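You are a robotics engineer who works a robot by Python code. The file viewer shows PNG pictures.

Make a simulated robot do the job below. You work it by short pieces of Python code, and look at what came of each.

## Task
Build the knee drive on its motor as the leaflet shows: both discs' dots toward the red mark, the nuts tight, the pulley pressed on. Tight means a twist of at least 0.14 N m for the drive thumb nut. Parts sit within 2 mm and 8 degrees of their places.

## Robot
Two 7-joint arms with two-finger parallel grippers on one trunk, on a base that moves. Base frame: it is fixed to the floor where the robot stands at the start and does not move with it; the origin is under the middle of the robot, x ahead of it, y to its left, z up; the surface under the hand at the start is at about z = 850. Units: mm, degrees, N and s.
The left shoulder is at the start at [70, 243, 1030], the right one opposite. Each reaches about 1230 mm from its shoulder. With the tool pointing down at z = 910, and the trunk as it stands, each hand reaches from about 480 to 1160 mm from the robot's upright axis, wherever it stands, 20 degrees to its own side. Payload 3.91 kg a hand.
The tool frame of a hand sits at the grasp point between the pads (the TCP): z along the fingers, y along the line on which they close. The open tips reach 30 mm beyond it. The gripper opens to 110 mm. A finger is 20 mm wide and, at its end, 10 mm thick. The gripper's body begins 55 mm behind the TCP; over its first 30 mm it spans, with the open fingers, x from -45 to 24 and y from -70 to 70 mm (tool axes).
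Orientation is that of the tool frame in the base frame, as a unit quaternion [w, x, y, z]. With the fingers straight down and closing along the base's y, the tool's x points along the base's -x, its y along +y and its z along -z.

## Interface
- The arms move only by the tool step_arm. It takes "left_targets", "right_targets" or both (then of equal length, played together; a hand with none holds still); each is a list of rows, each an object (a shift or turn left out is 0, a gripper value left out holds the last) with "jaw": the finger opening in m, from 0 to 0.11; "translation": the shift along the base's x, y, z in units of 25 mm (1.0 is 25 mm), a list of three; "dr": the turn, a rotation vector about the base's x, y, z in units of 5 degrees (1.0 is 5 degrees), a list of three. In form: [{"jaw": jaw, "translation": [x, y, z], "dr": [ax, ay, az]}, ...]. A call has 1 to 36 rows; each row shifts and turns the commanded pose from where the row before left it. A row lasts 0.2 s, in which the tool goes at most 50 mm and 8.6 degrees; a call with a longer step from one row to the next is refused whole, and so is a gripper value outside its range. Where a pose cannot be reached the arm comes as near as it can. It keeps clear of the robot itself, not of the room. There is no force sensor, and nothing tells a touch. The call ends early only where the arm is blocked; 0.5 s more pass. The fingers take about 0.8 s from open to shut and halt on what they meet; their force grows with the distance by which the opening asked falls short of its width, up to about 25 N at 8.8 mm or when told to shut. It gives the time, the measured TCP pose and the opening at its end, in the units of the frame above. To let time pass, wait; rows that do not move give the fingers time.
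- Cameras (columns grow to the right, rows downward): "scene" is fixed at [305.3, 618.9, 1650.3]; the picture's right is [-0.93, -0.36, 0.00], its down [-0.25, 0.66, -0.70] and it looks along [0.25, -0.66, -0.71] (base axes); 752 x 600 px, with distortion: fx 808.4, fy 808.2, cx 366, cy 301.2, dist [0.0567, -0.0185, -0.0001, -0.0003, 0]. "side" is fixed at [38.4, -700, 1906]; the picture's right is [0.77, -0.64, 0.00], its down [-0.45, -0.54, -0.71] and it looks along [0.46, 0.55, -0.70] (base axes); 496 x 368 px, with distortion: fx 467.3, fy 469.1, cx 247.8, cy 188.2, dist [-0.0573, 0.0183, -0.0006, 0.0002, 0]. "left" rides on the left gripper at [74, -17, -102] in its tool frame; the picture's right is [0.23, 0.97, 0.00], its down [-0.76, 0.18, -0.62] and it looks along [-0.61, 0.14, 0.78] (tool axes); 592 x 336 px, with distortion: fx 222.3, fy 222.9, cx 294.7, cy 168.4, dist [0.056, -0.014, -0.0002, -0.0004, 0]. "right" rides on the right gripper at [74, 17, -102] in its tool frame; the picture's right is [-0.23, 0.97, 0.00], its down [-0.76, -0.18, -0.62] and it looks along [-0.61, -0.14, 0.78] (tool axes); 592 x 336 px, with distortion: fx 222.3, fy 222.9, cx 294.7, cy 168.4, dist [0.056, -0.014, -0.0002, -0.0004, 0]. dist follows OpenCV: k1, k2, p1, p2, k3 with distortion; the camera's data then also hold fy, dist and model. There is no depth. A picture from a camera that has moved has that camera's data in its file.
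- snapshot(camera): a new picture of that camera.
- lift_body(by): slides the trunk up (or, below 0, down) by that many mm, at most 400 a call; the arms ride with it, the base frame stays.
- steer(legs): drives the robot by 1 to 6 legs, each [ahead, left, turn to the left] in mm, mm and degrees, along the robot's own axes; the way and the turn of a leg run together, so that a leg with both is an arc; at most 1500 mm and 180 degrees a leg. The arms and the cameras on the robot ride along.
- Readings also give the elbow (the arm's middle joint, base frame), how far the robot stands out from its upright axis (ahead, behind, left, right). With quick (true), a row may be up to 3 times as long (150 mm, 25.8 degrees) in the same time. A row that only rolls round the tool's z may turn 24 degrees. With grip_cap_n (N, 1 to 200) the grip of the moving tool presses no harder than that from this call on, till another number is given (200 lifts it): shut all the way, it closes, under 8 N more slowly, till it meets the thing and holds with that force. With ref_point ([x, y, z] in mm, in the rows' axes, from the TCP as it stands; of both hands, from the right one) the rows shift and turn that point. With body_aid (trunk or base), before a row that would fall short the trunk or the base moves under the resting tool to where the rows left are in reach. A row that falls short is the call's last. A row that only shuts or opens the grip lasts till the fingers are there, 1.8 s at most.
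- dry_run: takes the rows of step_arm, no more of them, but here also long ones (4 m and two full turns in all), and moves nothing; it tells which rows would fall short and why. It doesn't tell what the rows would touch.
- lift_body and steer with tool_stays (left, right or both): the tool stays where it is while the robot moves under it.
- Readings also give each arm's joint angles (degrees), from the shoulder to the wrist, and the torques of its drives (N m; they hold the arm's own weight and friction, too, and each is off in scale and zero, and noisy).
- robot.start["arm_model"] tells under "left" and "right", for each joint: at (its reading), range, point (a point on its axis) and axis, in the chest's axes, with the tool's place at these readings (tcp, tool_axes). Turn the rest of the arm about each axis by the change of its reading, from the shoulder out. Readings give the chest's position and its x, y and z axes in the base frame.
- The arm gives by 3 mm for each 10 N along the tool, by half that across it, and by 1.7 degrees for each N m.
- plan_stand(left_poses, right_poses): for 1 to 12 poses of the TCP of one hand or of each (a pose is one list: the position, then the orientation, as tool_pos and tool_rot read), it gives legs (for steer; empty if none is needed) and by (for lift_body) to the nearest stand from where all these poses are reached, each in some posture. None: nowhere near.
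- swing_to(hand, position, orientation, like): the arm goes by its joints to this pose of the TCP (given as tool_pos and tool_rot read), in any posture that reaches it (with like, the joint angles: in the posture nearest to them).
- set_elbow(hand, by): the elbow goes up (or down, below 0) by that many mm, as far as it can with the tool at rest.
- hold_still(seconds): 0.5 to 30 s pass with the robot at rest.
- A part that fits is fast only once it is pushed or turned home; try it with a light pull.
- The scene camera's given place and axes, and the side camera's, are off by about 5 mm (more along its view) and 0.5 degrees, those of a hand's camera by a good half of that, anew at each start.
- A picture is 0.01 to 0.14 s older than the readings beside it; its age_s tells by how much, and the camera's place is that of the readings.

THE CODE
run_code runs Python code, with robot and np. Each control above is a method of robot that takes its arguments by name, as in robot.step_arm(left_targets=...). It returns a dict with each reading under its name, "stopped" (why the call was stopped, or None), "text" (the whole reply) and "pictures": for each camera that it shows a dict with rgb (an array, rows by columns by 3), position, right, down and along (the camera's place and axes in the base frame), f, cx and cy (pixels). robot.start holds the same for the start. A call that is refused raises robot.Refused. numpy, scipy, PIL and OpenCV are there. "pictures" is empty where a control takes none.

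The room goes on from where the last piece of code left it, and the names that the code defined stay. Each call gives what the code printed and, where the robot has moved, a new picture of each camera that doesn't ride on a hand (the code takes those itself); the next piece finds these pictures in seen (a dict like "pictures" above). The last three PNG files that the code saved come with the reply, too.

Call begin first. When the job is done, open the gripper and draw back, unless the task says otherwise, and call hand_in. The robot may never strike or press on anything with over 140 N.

Request:
begin()

```text
The code runs in /workdir/runs/start0.
time: 0.0
left_tool_pos: [670.3, 314.5, 1212.3]
left_tool_rot: [-0.001, 0.0, 1.0, 0.0]
left_width: 110.0
left_joint angles: [114.9, 54.4, -79.5, 103.5, 112.8, -115.3, 55.6]
left_joint torques: [36.11, -9.35, 21.39, -1.61, 0.43, 0.09, -0.71]
left_elbow: [379.0, 664.6, 1181.4]
right_tool_pos: [661.4, -198.0, 1124.7]
right_tool_rot: [-0.001, 0.0, 1.0, -0.001]
right_width: 110.1
right_joint angles: [97.6, 45.8, -65.7, 111.0, -73.5, 115.2, -109.9]
right_joint torques: [44.25, -3.82, 18.44, -8.71, -0.11, -0.18, -0.15]
right_elbow: [466.8, -608.2, 1099.7]
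trunk travel left (down, up): [-475.0, 465.0]
robot x, y, heading: [2.2, -2.5, -0.1]
stands out: [735.0, 270.0, 751.0, 698.0]
chest position: [9.2, 1.3, 1028.9]
chest axes: [[1.0, 0.0, -0.0091], [0.0, 1.0, -0.0007], [0.0091, 0.0007, 1.0]]
at 0 s; pictures: scene, side
```

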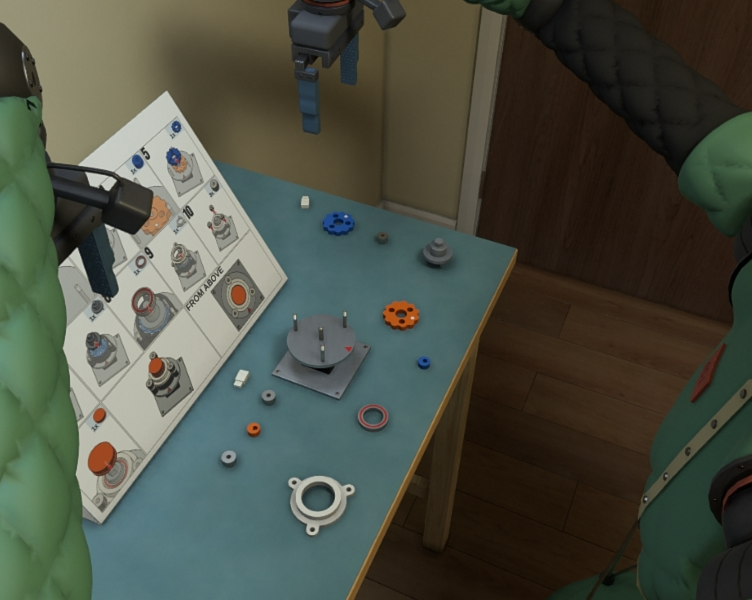

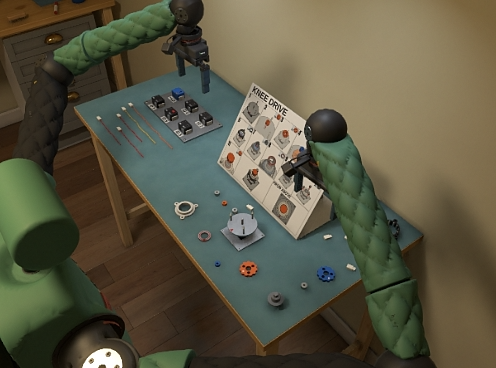

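```python
from PIL import Image
import cv2, json
print(robot.start.keys())
print(robot.start['arm_model'])
def save(p,name,scale=1):
    im=p['rgb'] if isinstance(p,dict) else p
    if scale!=1: im=cv2.resize(im,None,fx=scale,fy=scale,interpolation=cv2.INTER_CUBIC)
    Image.fromarray(im).save(name)
r=robot.snapshot(camera='left'); pl=r['pictures']['left']; print({k:v for k,v in pl.items() if k!='rgb'}); save(pl,'l.png',2)
r=robot.snapshot(camera='right'); pr=r['pictures']['right']; save(pr,'r.png',2)
print(r['text'])
save(robot.start['pictures']['scene']['rgb'][80:540,40:300],'s.png',3)
```

```text
dict_keys(['stopped', 'text', 'time', 'left_tool_pos', 'left_tool_rot', 'left_width', 'left_joint angles', 'left_joint torques', 'left_elbow', 'right_tool_pos', 'right_tool_rot', 'right_width', 'right_joint angles', 'right_joint torques', 'right_elbow', 'trunk travel left (down, up)', 'robot x, y, heading', 'stands out', 'chest position', 'chest axes', 'pictures', 'arm_model'])
{'left': {'at': [114.91, 54.45, -79.48, 103.46, 112.76, -115.32, 55.57], 'range': [[-66.0, 170.0], [-23.0, 147.0], [-147.0, 147.0], [2.0, 144.0], [-164.0, 164.0], [-115.0, 115.0], [-172.0, 172.0]], 'point': [[60.7, 155.2, 1.4], [60.7, 241.8, 1.5], [145.8, 373.8, 42.0], [368.5, 660.5, 155.6], [473.6, 565.8, 238.6], [644.7, 312.7, 386.5], [645.7, 312.7, 331.6]], 'axis': [[0.0, -1.0, -0.0007], [-0.4294, -0.0006, 0.9031], [-0.5251, -0.8134, -0.2502], [0.5563, -0.1056, -0.8243], [-0.5042, 0.7456, -0.4357], [-0.8244, -0.5659, -0.0144], [-0.017, -0.0007, 0.9999]], 'slides': [False, False, False, False, False, False, False], 'tcp': [648.0, 312.8, 196.6], 'tool_axes': [[-0.9999, -0.0005, -0.017], [-0.0005, 1.0, 0.0007], [0.017, 0.0007, -0.9999]]}, 'right': {'at': [97.64, 45.77, -65.69, 111.03, -73.5, 115.24, -109.9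], 'range': [[-66.0, 170.0], [-23.0, 147.0], [-147.0, 147.0], [2.0, 144.0], [-164.0, 164.0], [-115.0, 115.0], [-172.0, 172.0]], 'point': [[60.7, -156.6, 1.2], [60.7, -243.2, 1.1], [172.7, -359.4, 17.1], [455.9, -607.1, 73.0], [535.7, -487.7, 152.1], [637.9, -199.1, 298.7], [638.9, -199.1, 243.7]], 'axis': [[0.0, -1.0, -0.0007], [0.1419, 0.0007, -0.9899], [0.6905, -0.7166, 0.0985], [-0.4213, -0.2877, 0.8601], [0.3011, 0.8502, 0.4319], [-0.9399, 0.341, -0.0161], [0.0172, 0.0002, -0.9999]], 'slides': [False, False, False, False, False, False, False], 'tcp': [641.2, -199.1, 108.7], 'tool_axes': [[-0.9999, 0.0006, -0.0172], [0.0006, 1.0, 0.0002], [0.0172, 0.0002, -0.9999]]}}
{'position': array([ 597.8,  295.7, 1314.4]), 'right': array([-2.272e-01,  9.738e-01,  3.000e-04]), 'down': array([0.7622, 0.1776, 0.6224]), 'along': array([ 0.6061,  0.1416, -0.7826]), 'f': 222.3, 'cx': 294.7, 'cy': 168.4, 'fy': 222.9, 'dist': array([ 0.056 , -0.014 , -0.0002, -0.0004,  0.    ]), 'model': 'radial', 'age_s': 0.102}
taken
at 0 s; pictures: l.png, r.png, s.png
```

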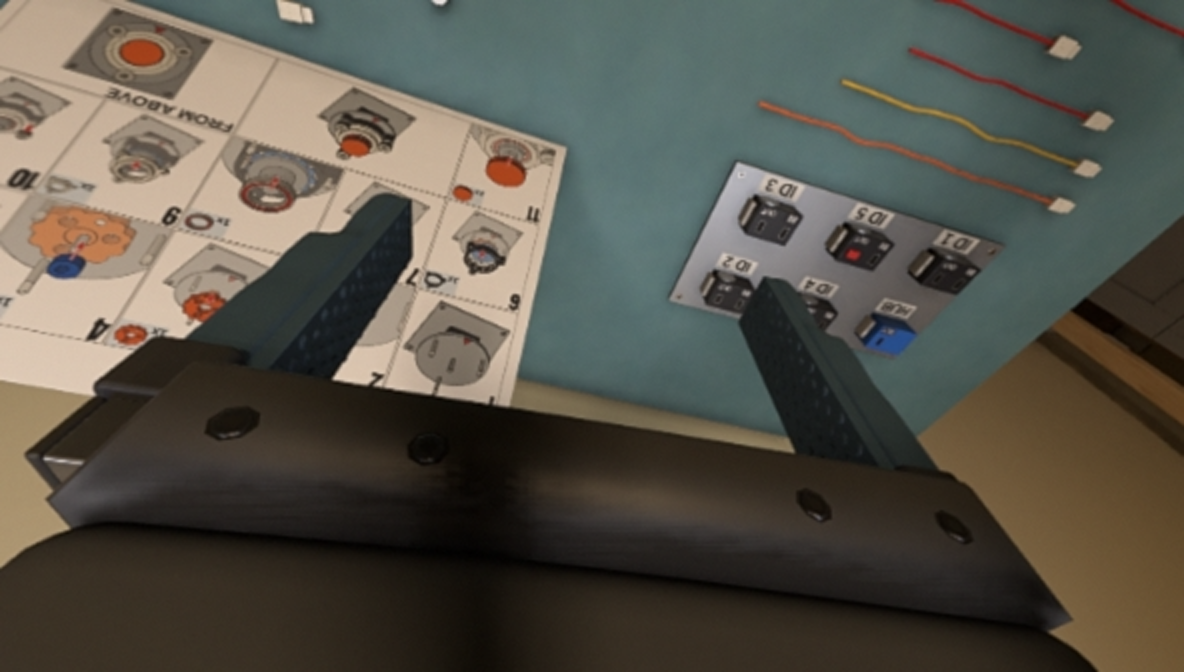

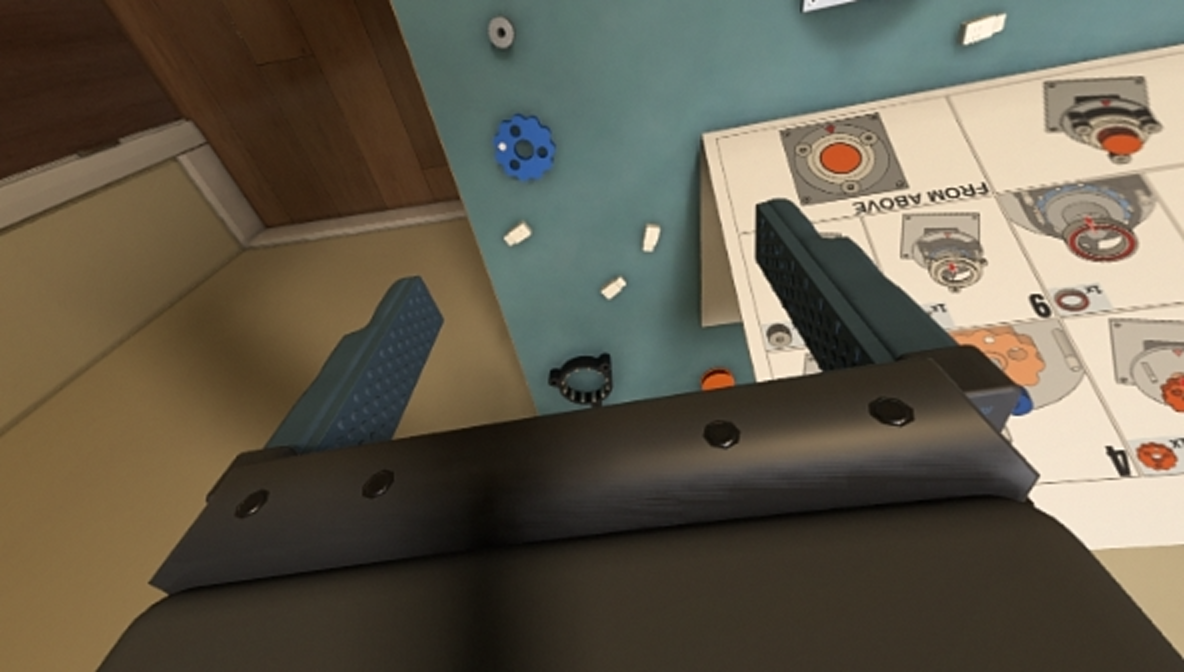

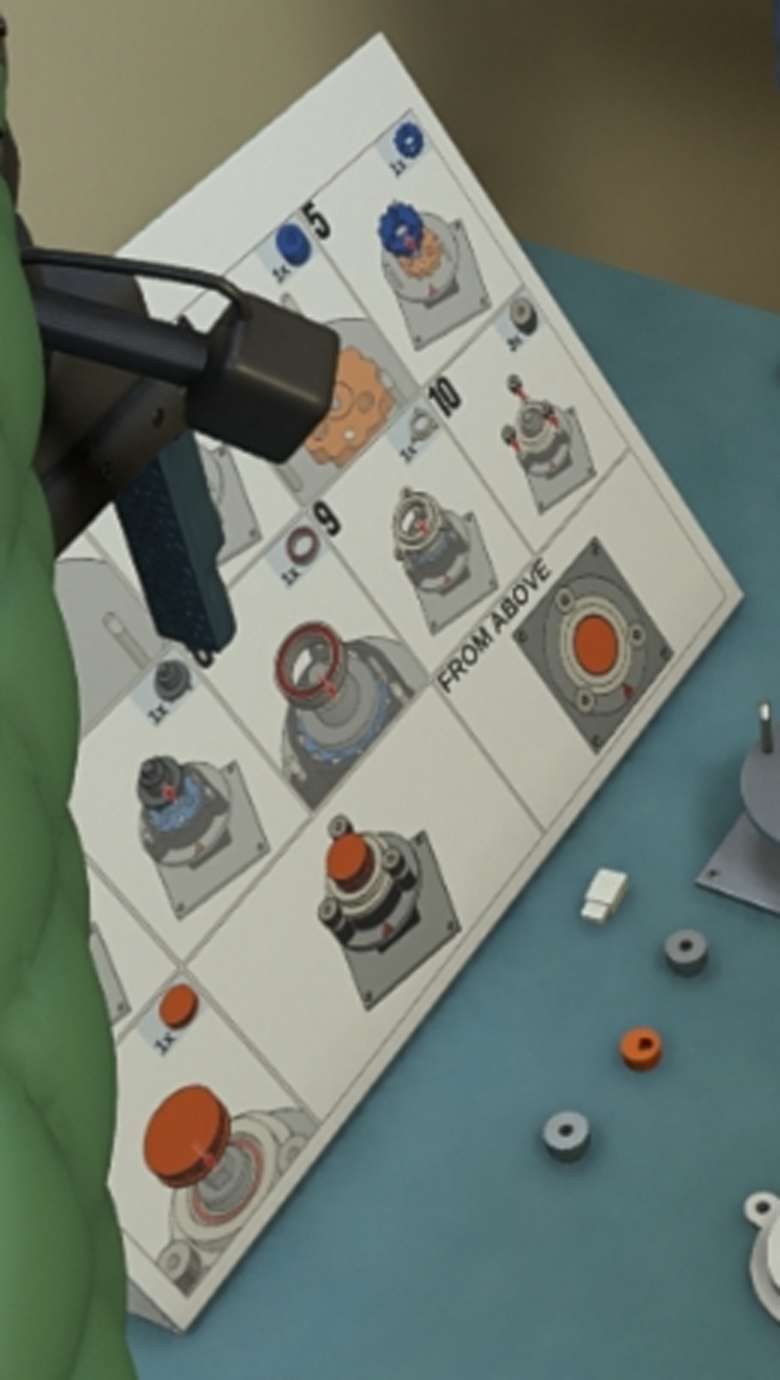

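```python
from scipy.spatial.transform import Rotation as Rot
np.set_printoptions(precision=2,suppress=True,linewidth=150)
def Kof(p): return np.array([[p['f'],0,p['cx']],[0,p.get('fy',p['f']),p['cy']],[0,0,1.]])
def Rof(p):
    R=np.array([p['right'],p['down'],p['along']],float)
    u,s,vt=np.linalg.svd(R); return u@vt
def ray(p,uv):
    n=cv2.undistortPoints(np.array(uv,float).reshape(-1,1,2),Kof(p),np.array(p['dist'],float)).reshape(-1,2)
    d=np.c_[n,np.ones(len(n))]@Rof(p)
    return d/np.linalg.norm(d,axis=1)[:,None]
def onz(p,uv,z):
    d=ray(p,uv); o=np.array(p['position'],float)
    r=o+d*((z-o[2])/d[:,2])[:,None]
    return r[0] if np.ndim(uv)==1 else r
def proj(p,X):
    X=np.array(X,float); 
    Xc=(X.reshape(-1,3)-np.array(p['position']))@Rof(p).T
    uv=cv2.projectPoints(Xc,np.zeros(3),np.zeros(3),Kof(p),np.array(p['dist'],float))[0].reshape(-1,2)
    return uv[0] if X.ndim==1 else uv
def tri(obs):
    A=np.zeros((3,3));b=np.zeros(3)
    for p,uv in obs:
        d=ray(p,uv)[0];M=np.eye(3)-np.outer(d,d);A+=M;b+=M@np.array(p['position'])
    X=np.linalg.solve(A,b)
    return X,[np.round(proj(p,X)-np.array(uv),1) for p,uv in obs]
S0=robot.start['pictures']['scene'];D0=robot.start['pictures']['side']
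for n,uv in dict(blue=(338,222),orange=(401,314),hub=(437,256),nut1=(381,238),bcam=(424,362),brg=(373,416),cover=(320,500),nut2=(268,397),ocam=(254,429),nut3=(229,458),base=(322,367),lf_r=(287,279),lf_l=(101,522),corner=(517,250)).items():
    print(n,onz(S0,uv,855))
print(tri([(S0,(167,92)),(pr,(1184/2,0))]))
print(tri([(S0,(287,279)),(pr,(704/2,132/2)),(D0,(297,239))]))
print(tri([(S0,(338,222)),(pr,(524/2,148/2)),(D0,(326,273))]))
print(tri([(S0,(101,522)),(pl,(566/2,146/2)),(D0,(217,163))]))
print('ring',onz(pr,(582/2,380/2),860),'pulley',onz(pr,(718/2,382/2),860))
save(D0['rgb'][60:360,140:440],'d.png',4)
```

```text
blue [ 688.37 -260.16  855.  ]
orange [ 533.87 -110.25  855.  ]
hub [ 523.46 -240.31  855.  ]
nut1 [ 613.95 -248.7   855.  ]
bcam [478.   -39.96 855.  ]
brg [509.11  63.76 855.  ]
cover [523.63 192.18 855.  ]
nut2 [640.65  83.04 855.  ]
ocam [635.15 132.37 855.  ]
nut3 [643.77 179.21 855.  ]
base [597.33  14.78 855.  ]
lf_r [ 707.98 -117.35  855.  ]
lf_l [734.36 300.26 855.  ]
corner [ 417.44 -294.91  855.  ]
(array([ 696.42,  -37.1 , 1152.76]), [array([79.3, 39.4]), array([ 67.4, 193.3])])
(array([ 703.83, -117.74,  851.17]), [array([3. , 2.5]), array([-2.4,  3.3]), array([-0.6, -1.4])])
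(array([ 682.03, -257.7 ,  853.16]), [array([3.3, 2.9]), array([-0.9,  2.8]), array([ 0.2, -1.3])])
(array([731.21, 300.25, 847.05]), [array([4.2, 4.7]), array([-1.4,  0.6]), array([ 0.7, -1.3])])
ring [ 931.53 -268.73  860.  ] pulley [ 969.35 -117.84  860.  ]
at 0 s; pictures: d.png
```

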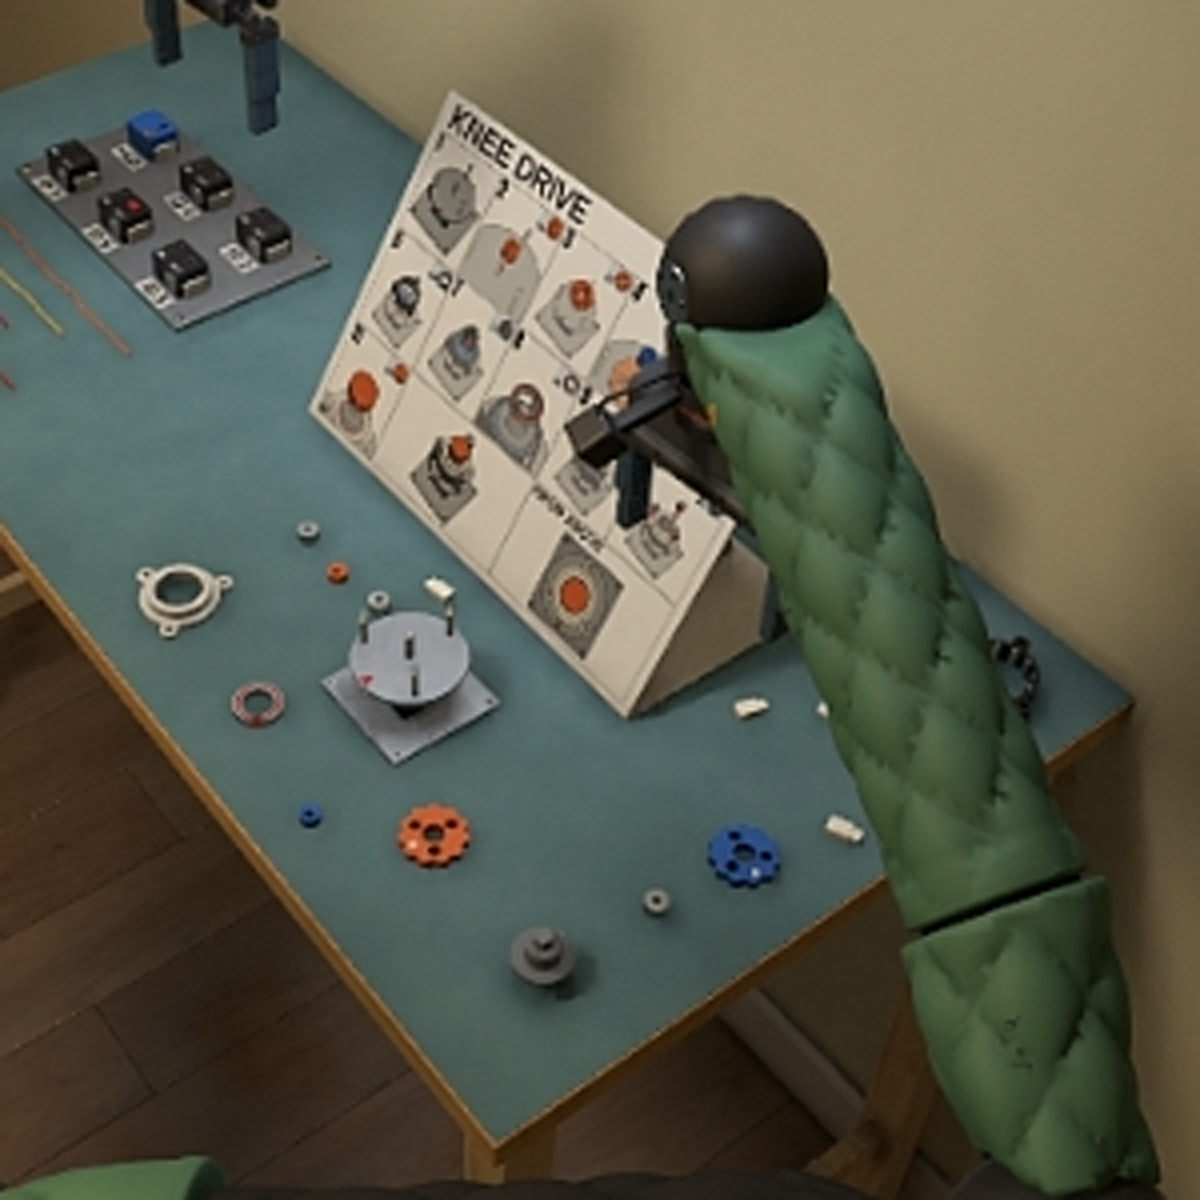

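```python
BL=np.array([731.2,300.2,850]);BR=np.array([703.8,-117.7,850])
e=(BL-BR)/np.linalg.norm(BL-BR)
def onplane(p,uv,P,n):
    d=ray(p,uv)[0];o=np.array(p['position']);return o+d*((P-o)@n/(d@n))
TL=onplane(D0,(253,83),BL,e);TR=onplane(S0,(167,92),BR,e)
print(TL,TR,np.linalg.norm(TL-BL),np.linalg.norm(TR-BR))
LAST=dict(robot.start)
def q2R(q): return Rot.from_quat([q[1],q[2],q[3],q[0]])
def R2q(R):
    q=R.as_quat(); return [q[3],q[0],q[1],q[2]]
def pose(h): return np.array(LAST[h+'_tool_pos'],float),q2R(LAST[h+'_tool_rot'])
DOWN=q2R([0,0,1,0])
def Rz(a): return Rot.from_euler('z',a,degrees=True)
def Ry(a): return Rot.from_euler('y',a,degrees=True)
def Rx(a): return Rot.from_euler('x',a,degrees=True)
def upd(r):
    for k,v in r.items():
        if k not in('pictures','text'): LAST[k]=v
    if r.get('stopped'): print('STOPPED:',r['stopped'])
    return r
def mkrows(p0,R0,p1,R1,step=30,ang=7,jaw=None):
    dp=np.array(p1,float)-p0; rv=np.degrees((R1*R0.inv()).as_rotvec())
    n=int(max(1,np.ceil(np.linalg.norm(dp)/step),np.ceil(np.linalg.norm(rv)/ang)))
    rows=[dict(translation=list(dp/n/25),dr=list(rv/n/5)) for i in range(n)]
    if jaw is not None: rows[0]['jaw']=jaw/1000
    return rows
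print(robot.dry_run(right_targets=mkrows(*pose('right'),[640,-30,1100],Ry(-20)*DOWN))['text'])
```

```text
[ 878.91  290.52 1103.72] [ 855.76 -127.66 1115.6 ] 293.7422478922592 306.15974371031297
every row is in reach
at 0 s; pictures: scene, side
```

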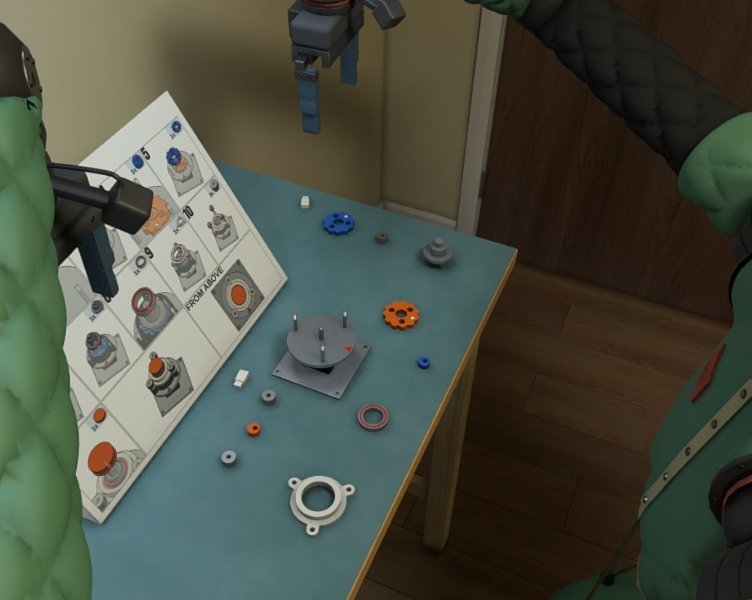

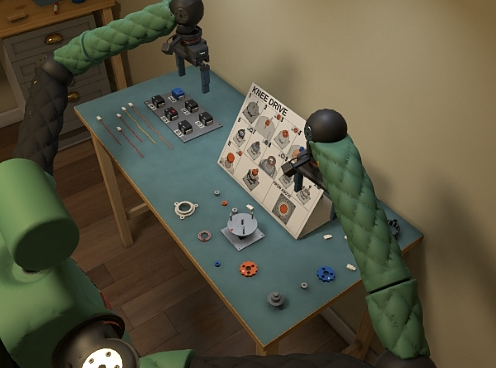

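```python
TL=np.array([879,290.5,1107.]);u_=(TL-BL)/np.linalg.norm(TL-BL); u_=u_-e*(u_@e);u_/=np.linalg.norm(u_)
nL=np.cross(-e,u_);print(nL)
def send(h,rows,**kw):
    r=None
    for i in range(0,len(rows),36):
        r=upd(robot.step_arm(**{h+'_targets':rows[i:i+36]},**kw))
        if r.get('stopped'):break
    return r
def go(h,p=None,R=None,step=30,ang=7,jaw=None,v=True,**kw):
    p0,R0=pose(h)
    if p is None:p=p0
    if R is None:R=R0
    r=send(h,mkrows(p0,R0,p,R,step,ang,jaw),**kw)
    p1,R1=pose(h)
    if v:print(h,'at',p1,'err',p1-np.array(p),'rot err',np.degrees((R1*R.inv()).as_rotvec()),'w',LAST[h+'_width'])
    return r
def snap(c):
    r=robot.snapshot(camera=c); p=r['pictures'][c]
    if c in('left','right'): p['tcp'],p['R']=pose(c)
    return p
def rect(p,O,U,V,w,h,s):
    a,b=np.meshgrid((np.arange(int(w*s))+.5)/s,(np.arange(int(h*s))+.5)/s)
    X=O+a[...,None]*U+b[...,None]*V
    Xc=(X-np.array(p['position']))@Rof(p).T
    x=Xc[...,0]/Xc[...,2];y=Xc[...,1]/Xc[...,2];r2=x*x+y*y
    k1,k2,p1,p2,_=p['dist'];f=1+k1*r2+k2*r2*r2
    mx=p['f']*(x*f+2*p1*x*y+p2*(r2+2*x*x))+p['cx'];my=p.get('fy',p['f'])*(y*f+p1*(r2+2*y*y)+2*p2*x*y)+p['cy']
    bad=(r2>3.5)|(Xc[...,2]<=0);mx[bad]=-10
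    return cv2.remap(p['rgb'],mx.astype('f4'),my.astype('f4'),cv2.INTER_CUBIC)
def leaf(p,a0=0,b0=0,w=420,h=297,s=3): return rect(p,BL+u_*297-e*a0-u_*b0,-e,-u_,w,h,s)
CAM={'left':np.array([74,-17,-102.]),'right':np.array([74,17,-102.])}
def lookleaf(h,a,b,d=220,tilt=38):
    R=Rz(-3.7)*Ry(-tilt)*DOWN
    C=BL+u_*297-e*a-u_*b+nL*d
    return C-R.apply(CAM[h]),R
p,R=lookleaf('right',320,100,230);print(p)
print(robot.dry_run(right_targets=mkrows(*pose('right'),p,R))['text'])
go('right',p,R)
A1=snap('right');save(A1['rgb'][::-1,::-1].copy(),'a.png',2);save(leaf(A1),'b.png')
```

```text
[-0.86  0.06  0.5 ]
[ 729.34  -37.29 1100.71]
every row is in reach
right at [ 728.3  -36.5 1102.6] err [-1.04  0.79  1.89] rot err [ 0.1  -0.07  0.22] w 110.1
at 2 s; pictures: scene, side, a.png, b.png
```

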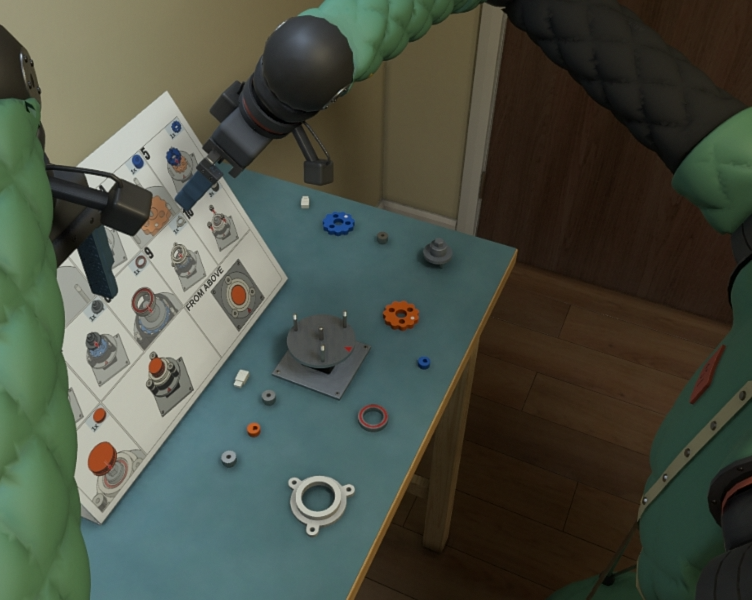

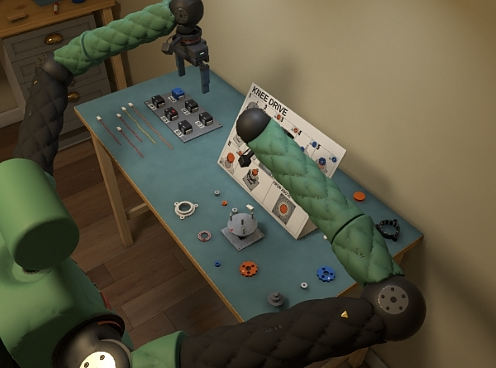

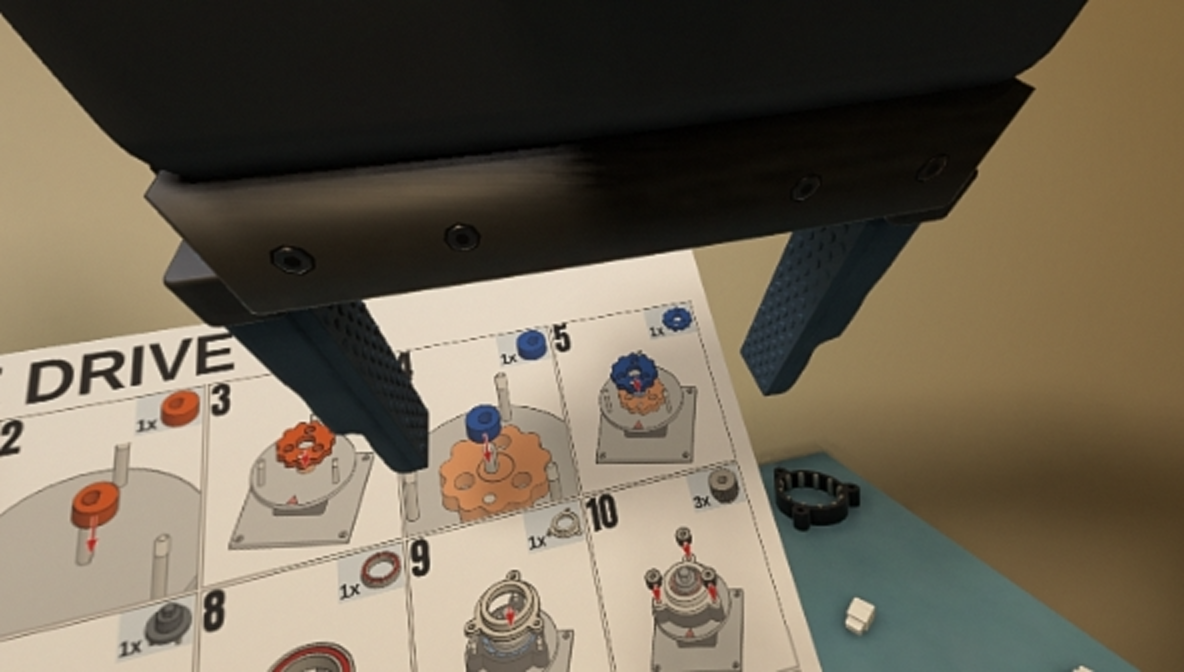

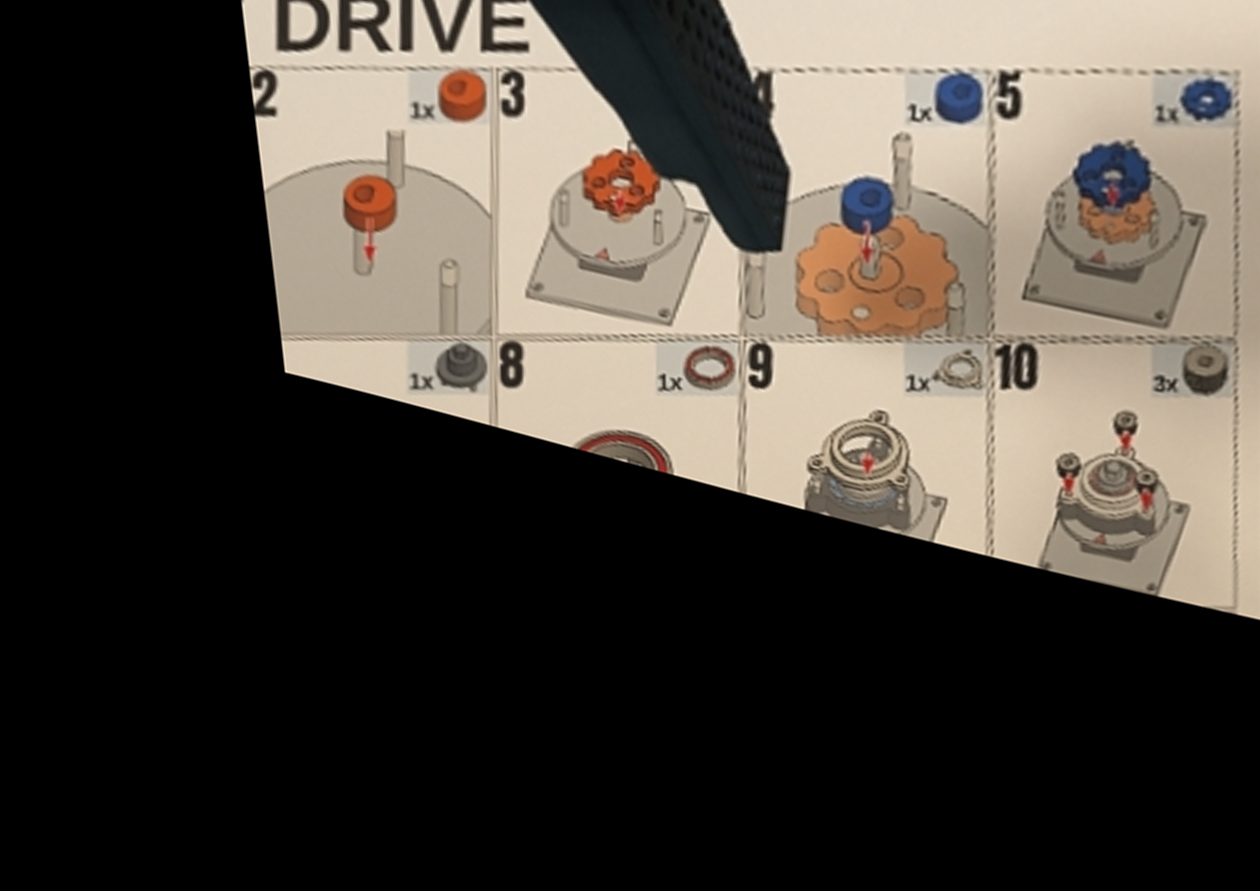

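```python
print(robot.dry_run(left_targets=mkrows(*pose('left'),[680,560,1200],DOWN))['text'])
go('left',[680,560,1200],DOWN)
LP={}
for i,(a,b) in enumerate([(270,75),(180,75),(90,75),(90,165)]):
    p,R=lookleaf('right',a,b,190,36)
    go('right',p,R)
    LP[i]=snap('right')
save(leaf(LP[0],160,20,250,100,6),'a.png');save(leaf(LP[2],0,20,250,100,6),'b.png');save(leaf(LP[3],0,105,250,110,6),'c.png')
```

```text
every row is in reach
left at [ 677.7  559.8 1201.7] err [-2.3 -0.2  1.7] rot err [0.   0.11 0.  ] w 110.0
right at [ 778.7   10.1 1098.3] err [0.34 0.5  0.11] rot err [-0.14 -0.14  0.04] w 110.1
right at [ 782.8   99.9 1098.9] err [-1.45  0.49  0.71] rot err [ 0.16  0.32 -0.11] w 110.1
right at [ 791.6  189.  1096.9] err [ 1.46 -0.21 -1.29] rot err [ 0.22 -0.15  0.04] w 110.1
right at [ 744.1  192.6 1018.8] err [-1.19  0.45 -1.42] rot err [-0.25 -0.25  0.01] w 110.1
at 10 s; pictures: scene, side, a.png, b.png, c.png
```

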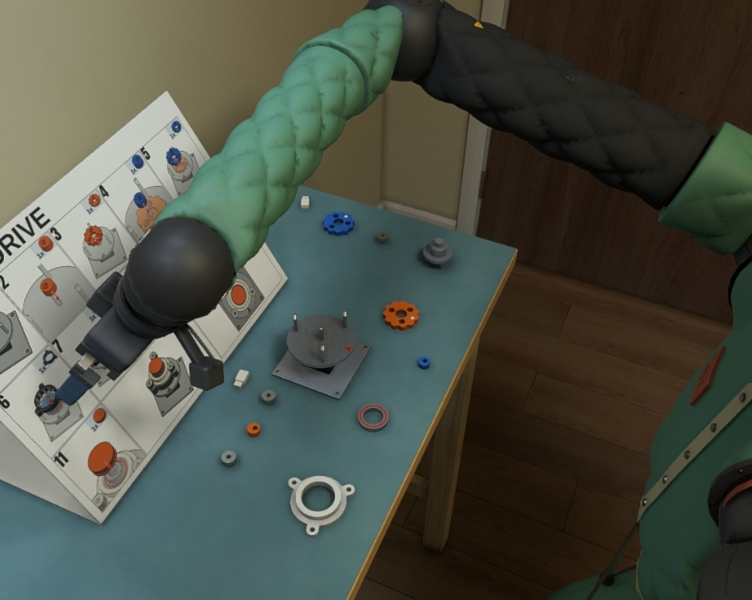

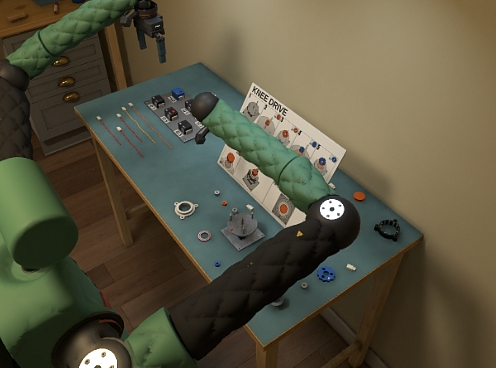

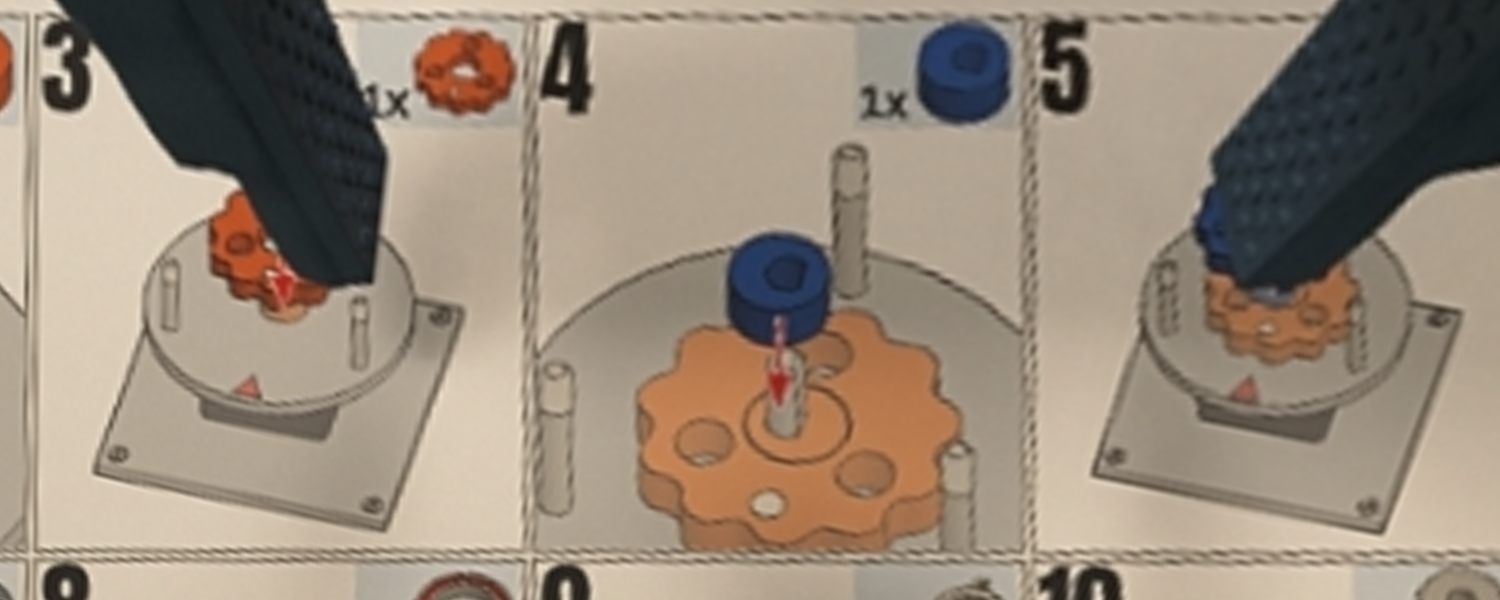

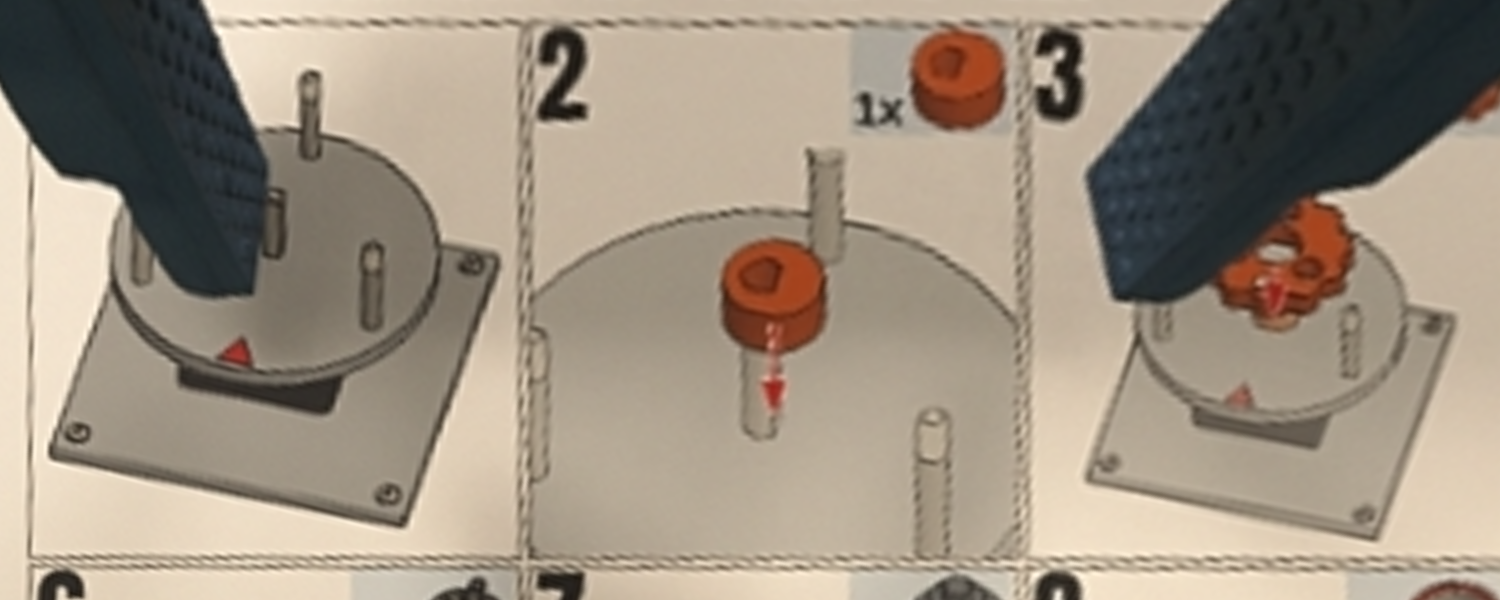

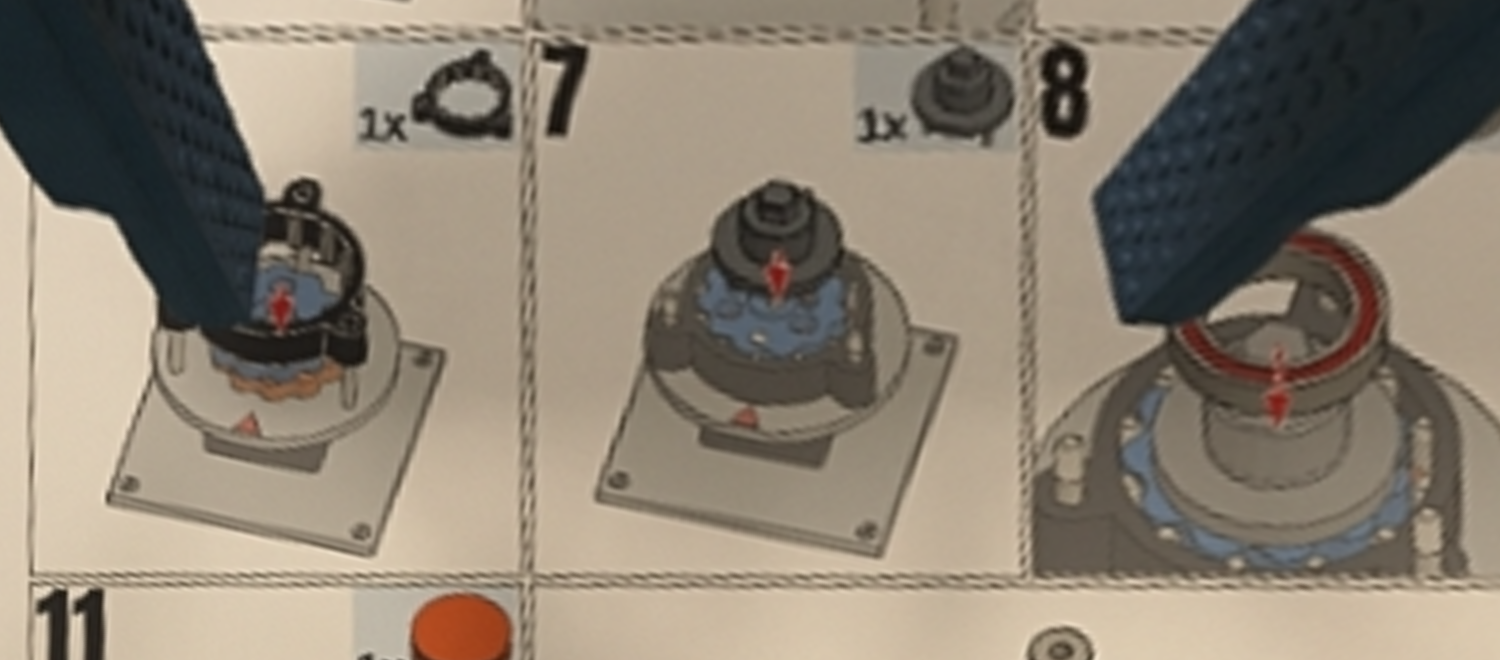

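```python
for i,(a,b,d,t) in enumerate([(35,155,190,36),(80,235,195,26),(250,225,200,26),(300,150,190,36)]):
    p,R=lookleaf('right',a,b,d,t)
    print(p,(p+R.apply([0,0,30])-BL)@nL, p+R.apply(CAM['right']))
```

```text
[ 753.87  246.71 1028.88] 39.28979231219126 [ 635.4   271.41 1067.9 ]
[698.17 205.26 941.85] 44.18317007703999 [ 588.27  229.4  1001.09]
[687.7   35.58 953.01] 49.18317007703992 [ 577.81   59.72 1012.25]
[ 739.03  -17.89 1033.21] 39.28979231219122 [ 620.55    6.81 1072.24]
at 10 s; pictures: none, as the robot has not moved
```

```python
for i,(a,b,d,t) in enumerate([(35,155,190,36),(75,235,195,26),(250,220,205,26),(330,150,190,36)]):
    p,R=lookleaf('right',a,b,d,t)
    go('right',p,R)
    LP[4+i]=snap('right')
save(np.hstack([leaf(LP[4],0,110,100,100,7),leaf(LP[5],0,197,100,100,7)]),'a.png');save(leaf(LP[6],130,195,290,100,5.5),'b.png');save(leaf(LP[7],230,105,190,110,7),'c.png')
```

```text
right at [ 755.4  245.2 1031.2] err [ 1.53 -1.51  2.32] rot err [ 0.05  0.33 -0.14] w 110.1
right at [699.4 209.6 941.8] err [ 0.91 -0.65 -0.05] rot err [ 0.01 -0.38  0.06] w 110.1
right at [683.8  36.9 960.3] err [-2.07  1.2   0.46] rot err [-0.12  0.1   0.14] w 110.1
right at [ 737.6  -47.9 1033.2] err [ 0.53 -0.08 -0.01] rot err [ 0.07 -0.15 -0.25] w 110.1
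at 17 s; pictures: scene, side, a.png, b.png, c.png
```

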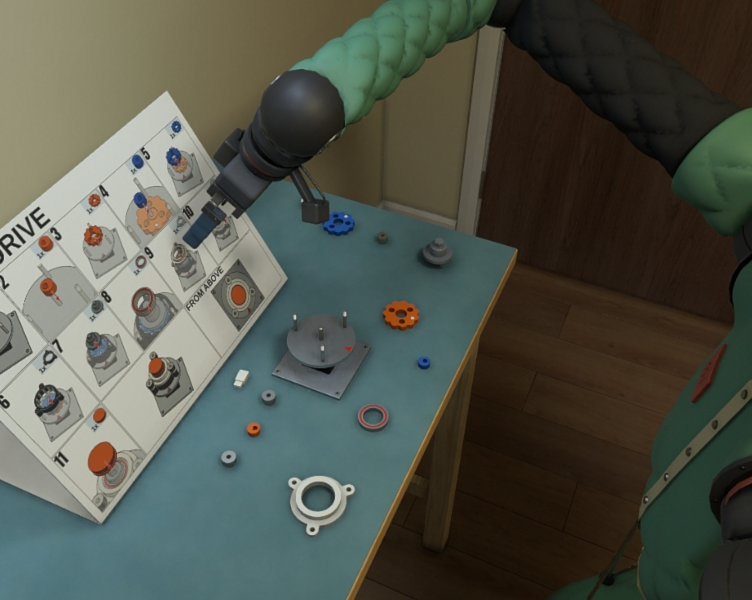

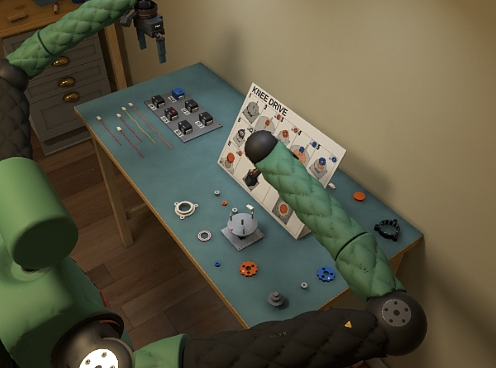

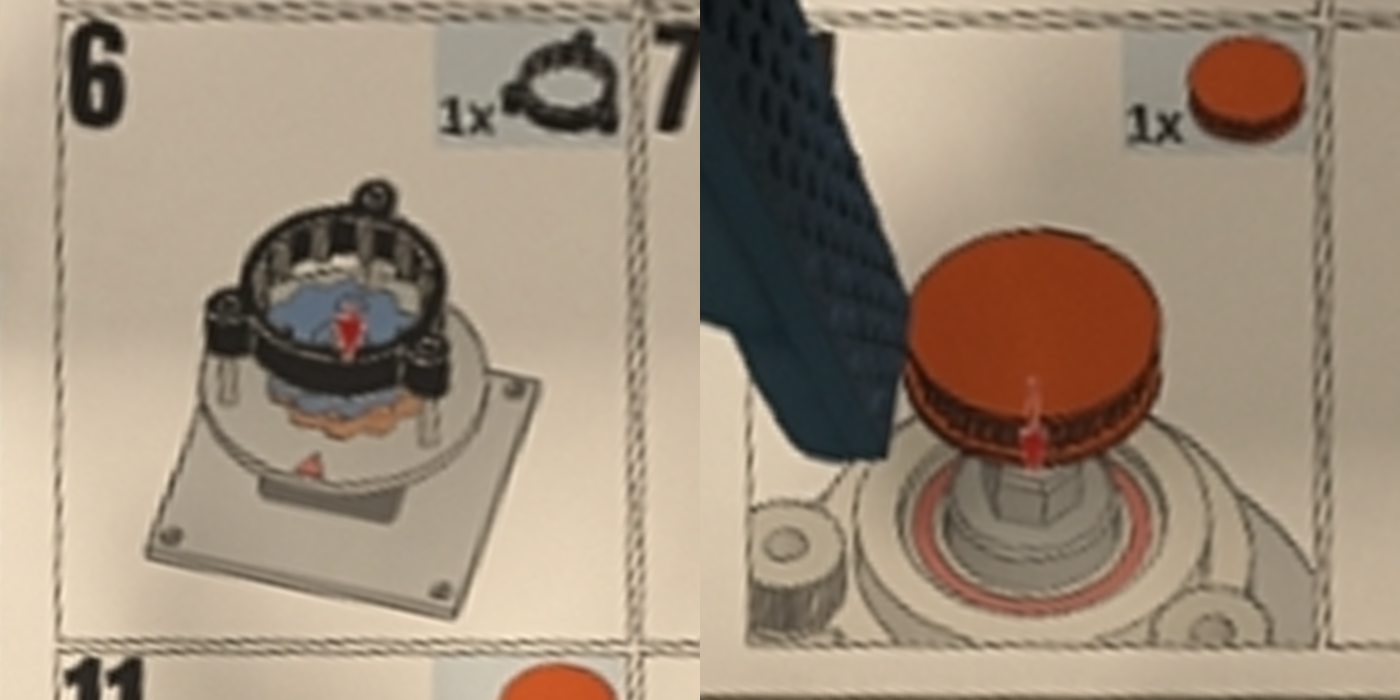

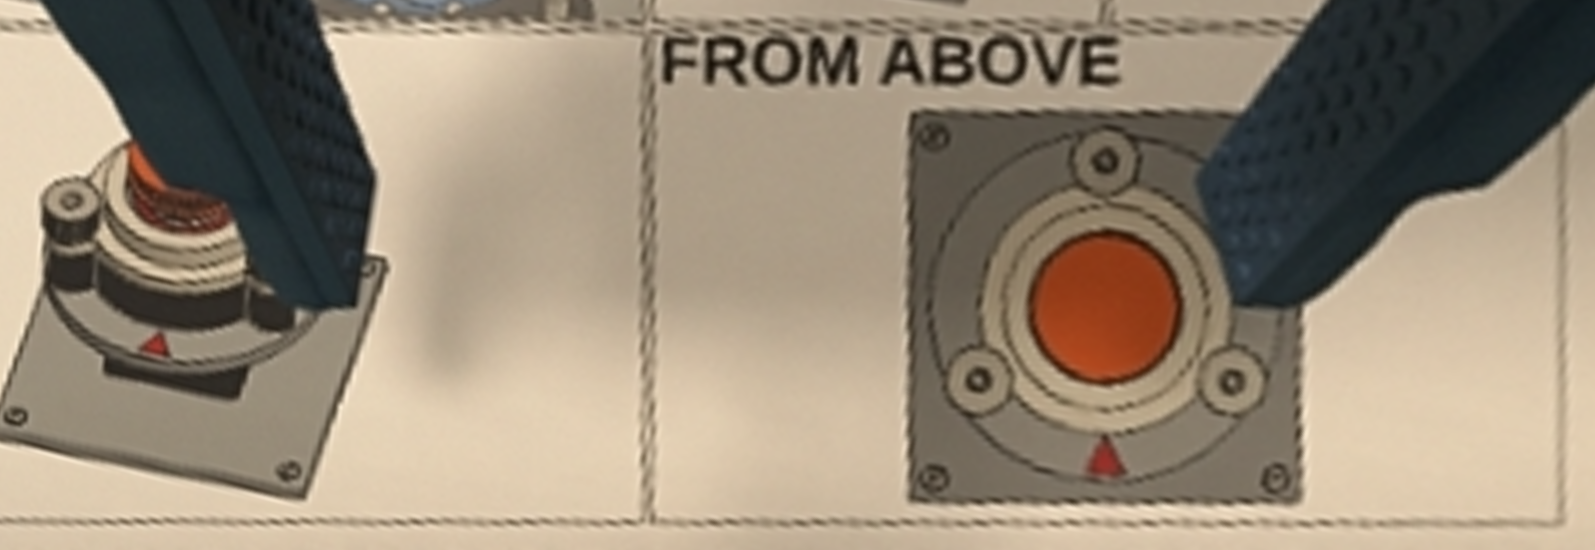

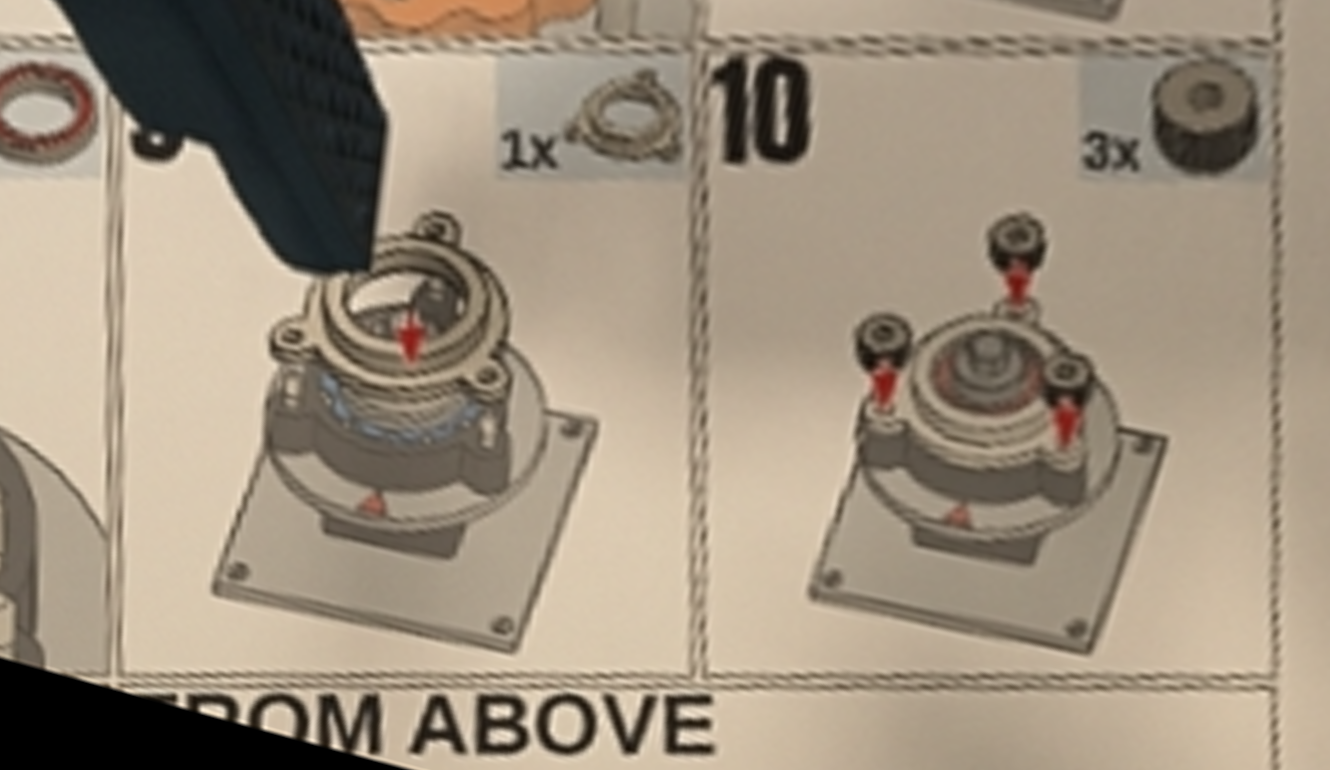

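```python
def look(h,X,d=160,yaw=0,tilt=0,off=25):
    # tool pose such that X is seen at 'off' deg from tool z towards -x, at distance d ; tilt>0 leans tool backward (camera more vertical)
    R=Rz(yaw)*Ry(tilt)*DOWN
    dirn=R.apply([-np.sin(np.radians(off)),(-0.1 if h=='right' else 0.1),np.cos(np.radians(off))]);dirn/=np.linalg.norm(dirn)
    C=np.array(X)-dirn*d
    return C-R.apply(CAM[h]),R
def up(p): return p['rgb'][::-1,::-1].copy()
p,R=look('right',[590,20,890],200,0,0);print(p)
go('right',[660,-20,1040],DOWN)
go('right',p,R)
M={}
M[0]=snap('right');save(M[0],'a.png',2.5)
```

```text
[579.9   22.9  968.36]
right at [ 658.7  -20.5 1038.8] err [-1.3 -0.5 -1.2] rot err [ 0.    0.11 -0.23] w 110.1
right at [580.1  21.6 969.8] err [ 0.2  -1.3   1.44] rot err [-0.11  0.    0.23] w 110.1
at 19 s; pictures: scene, side, a.png
```

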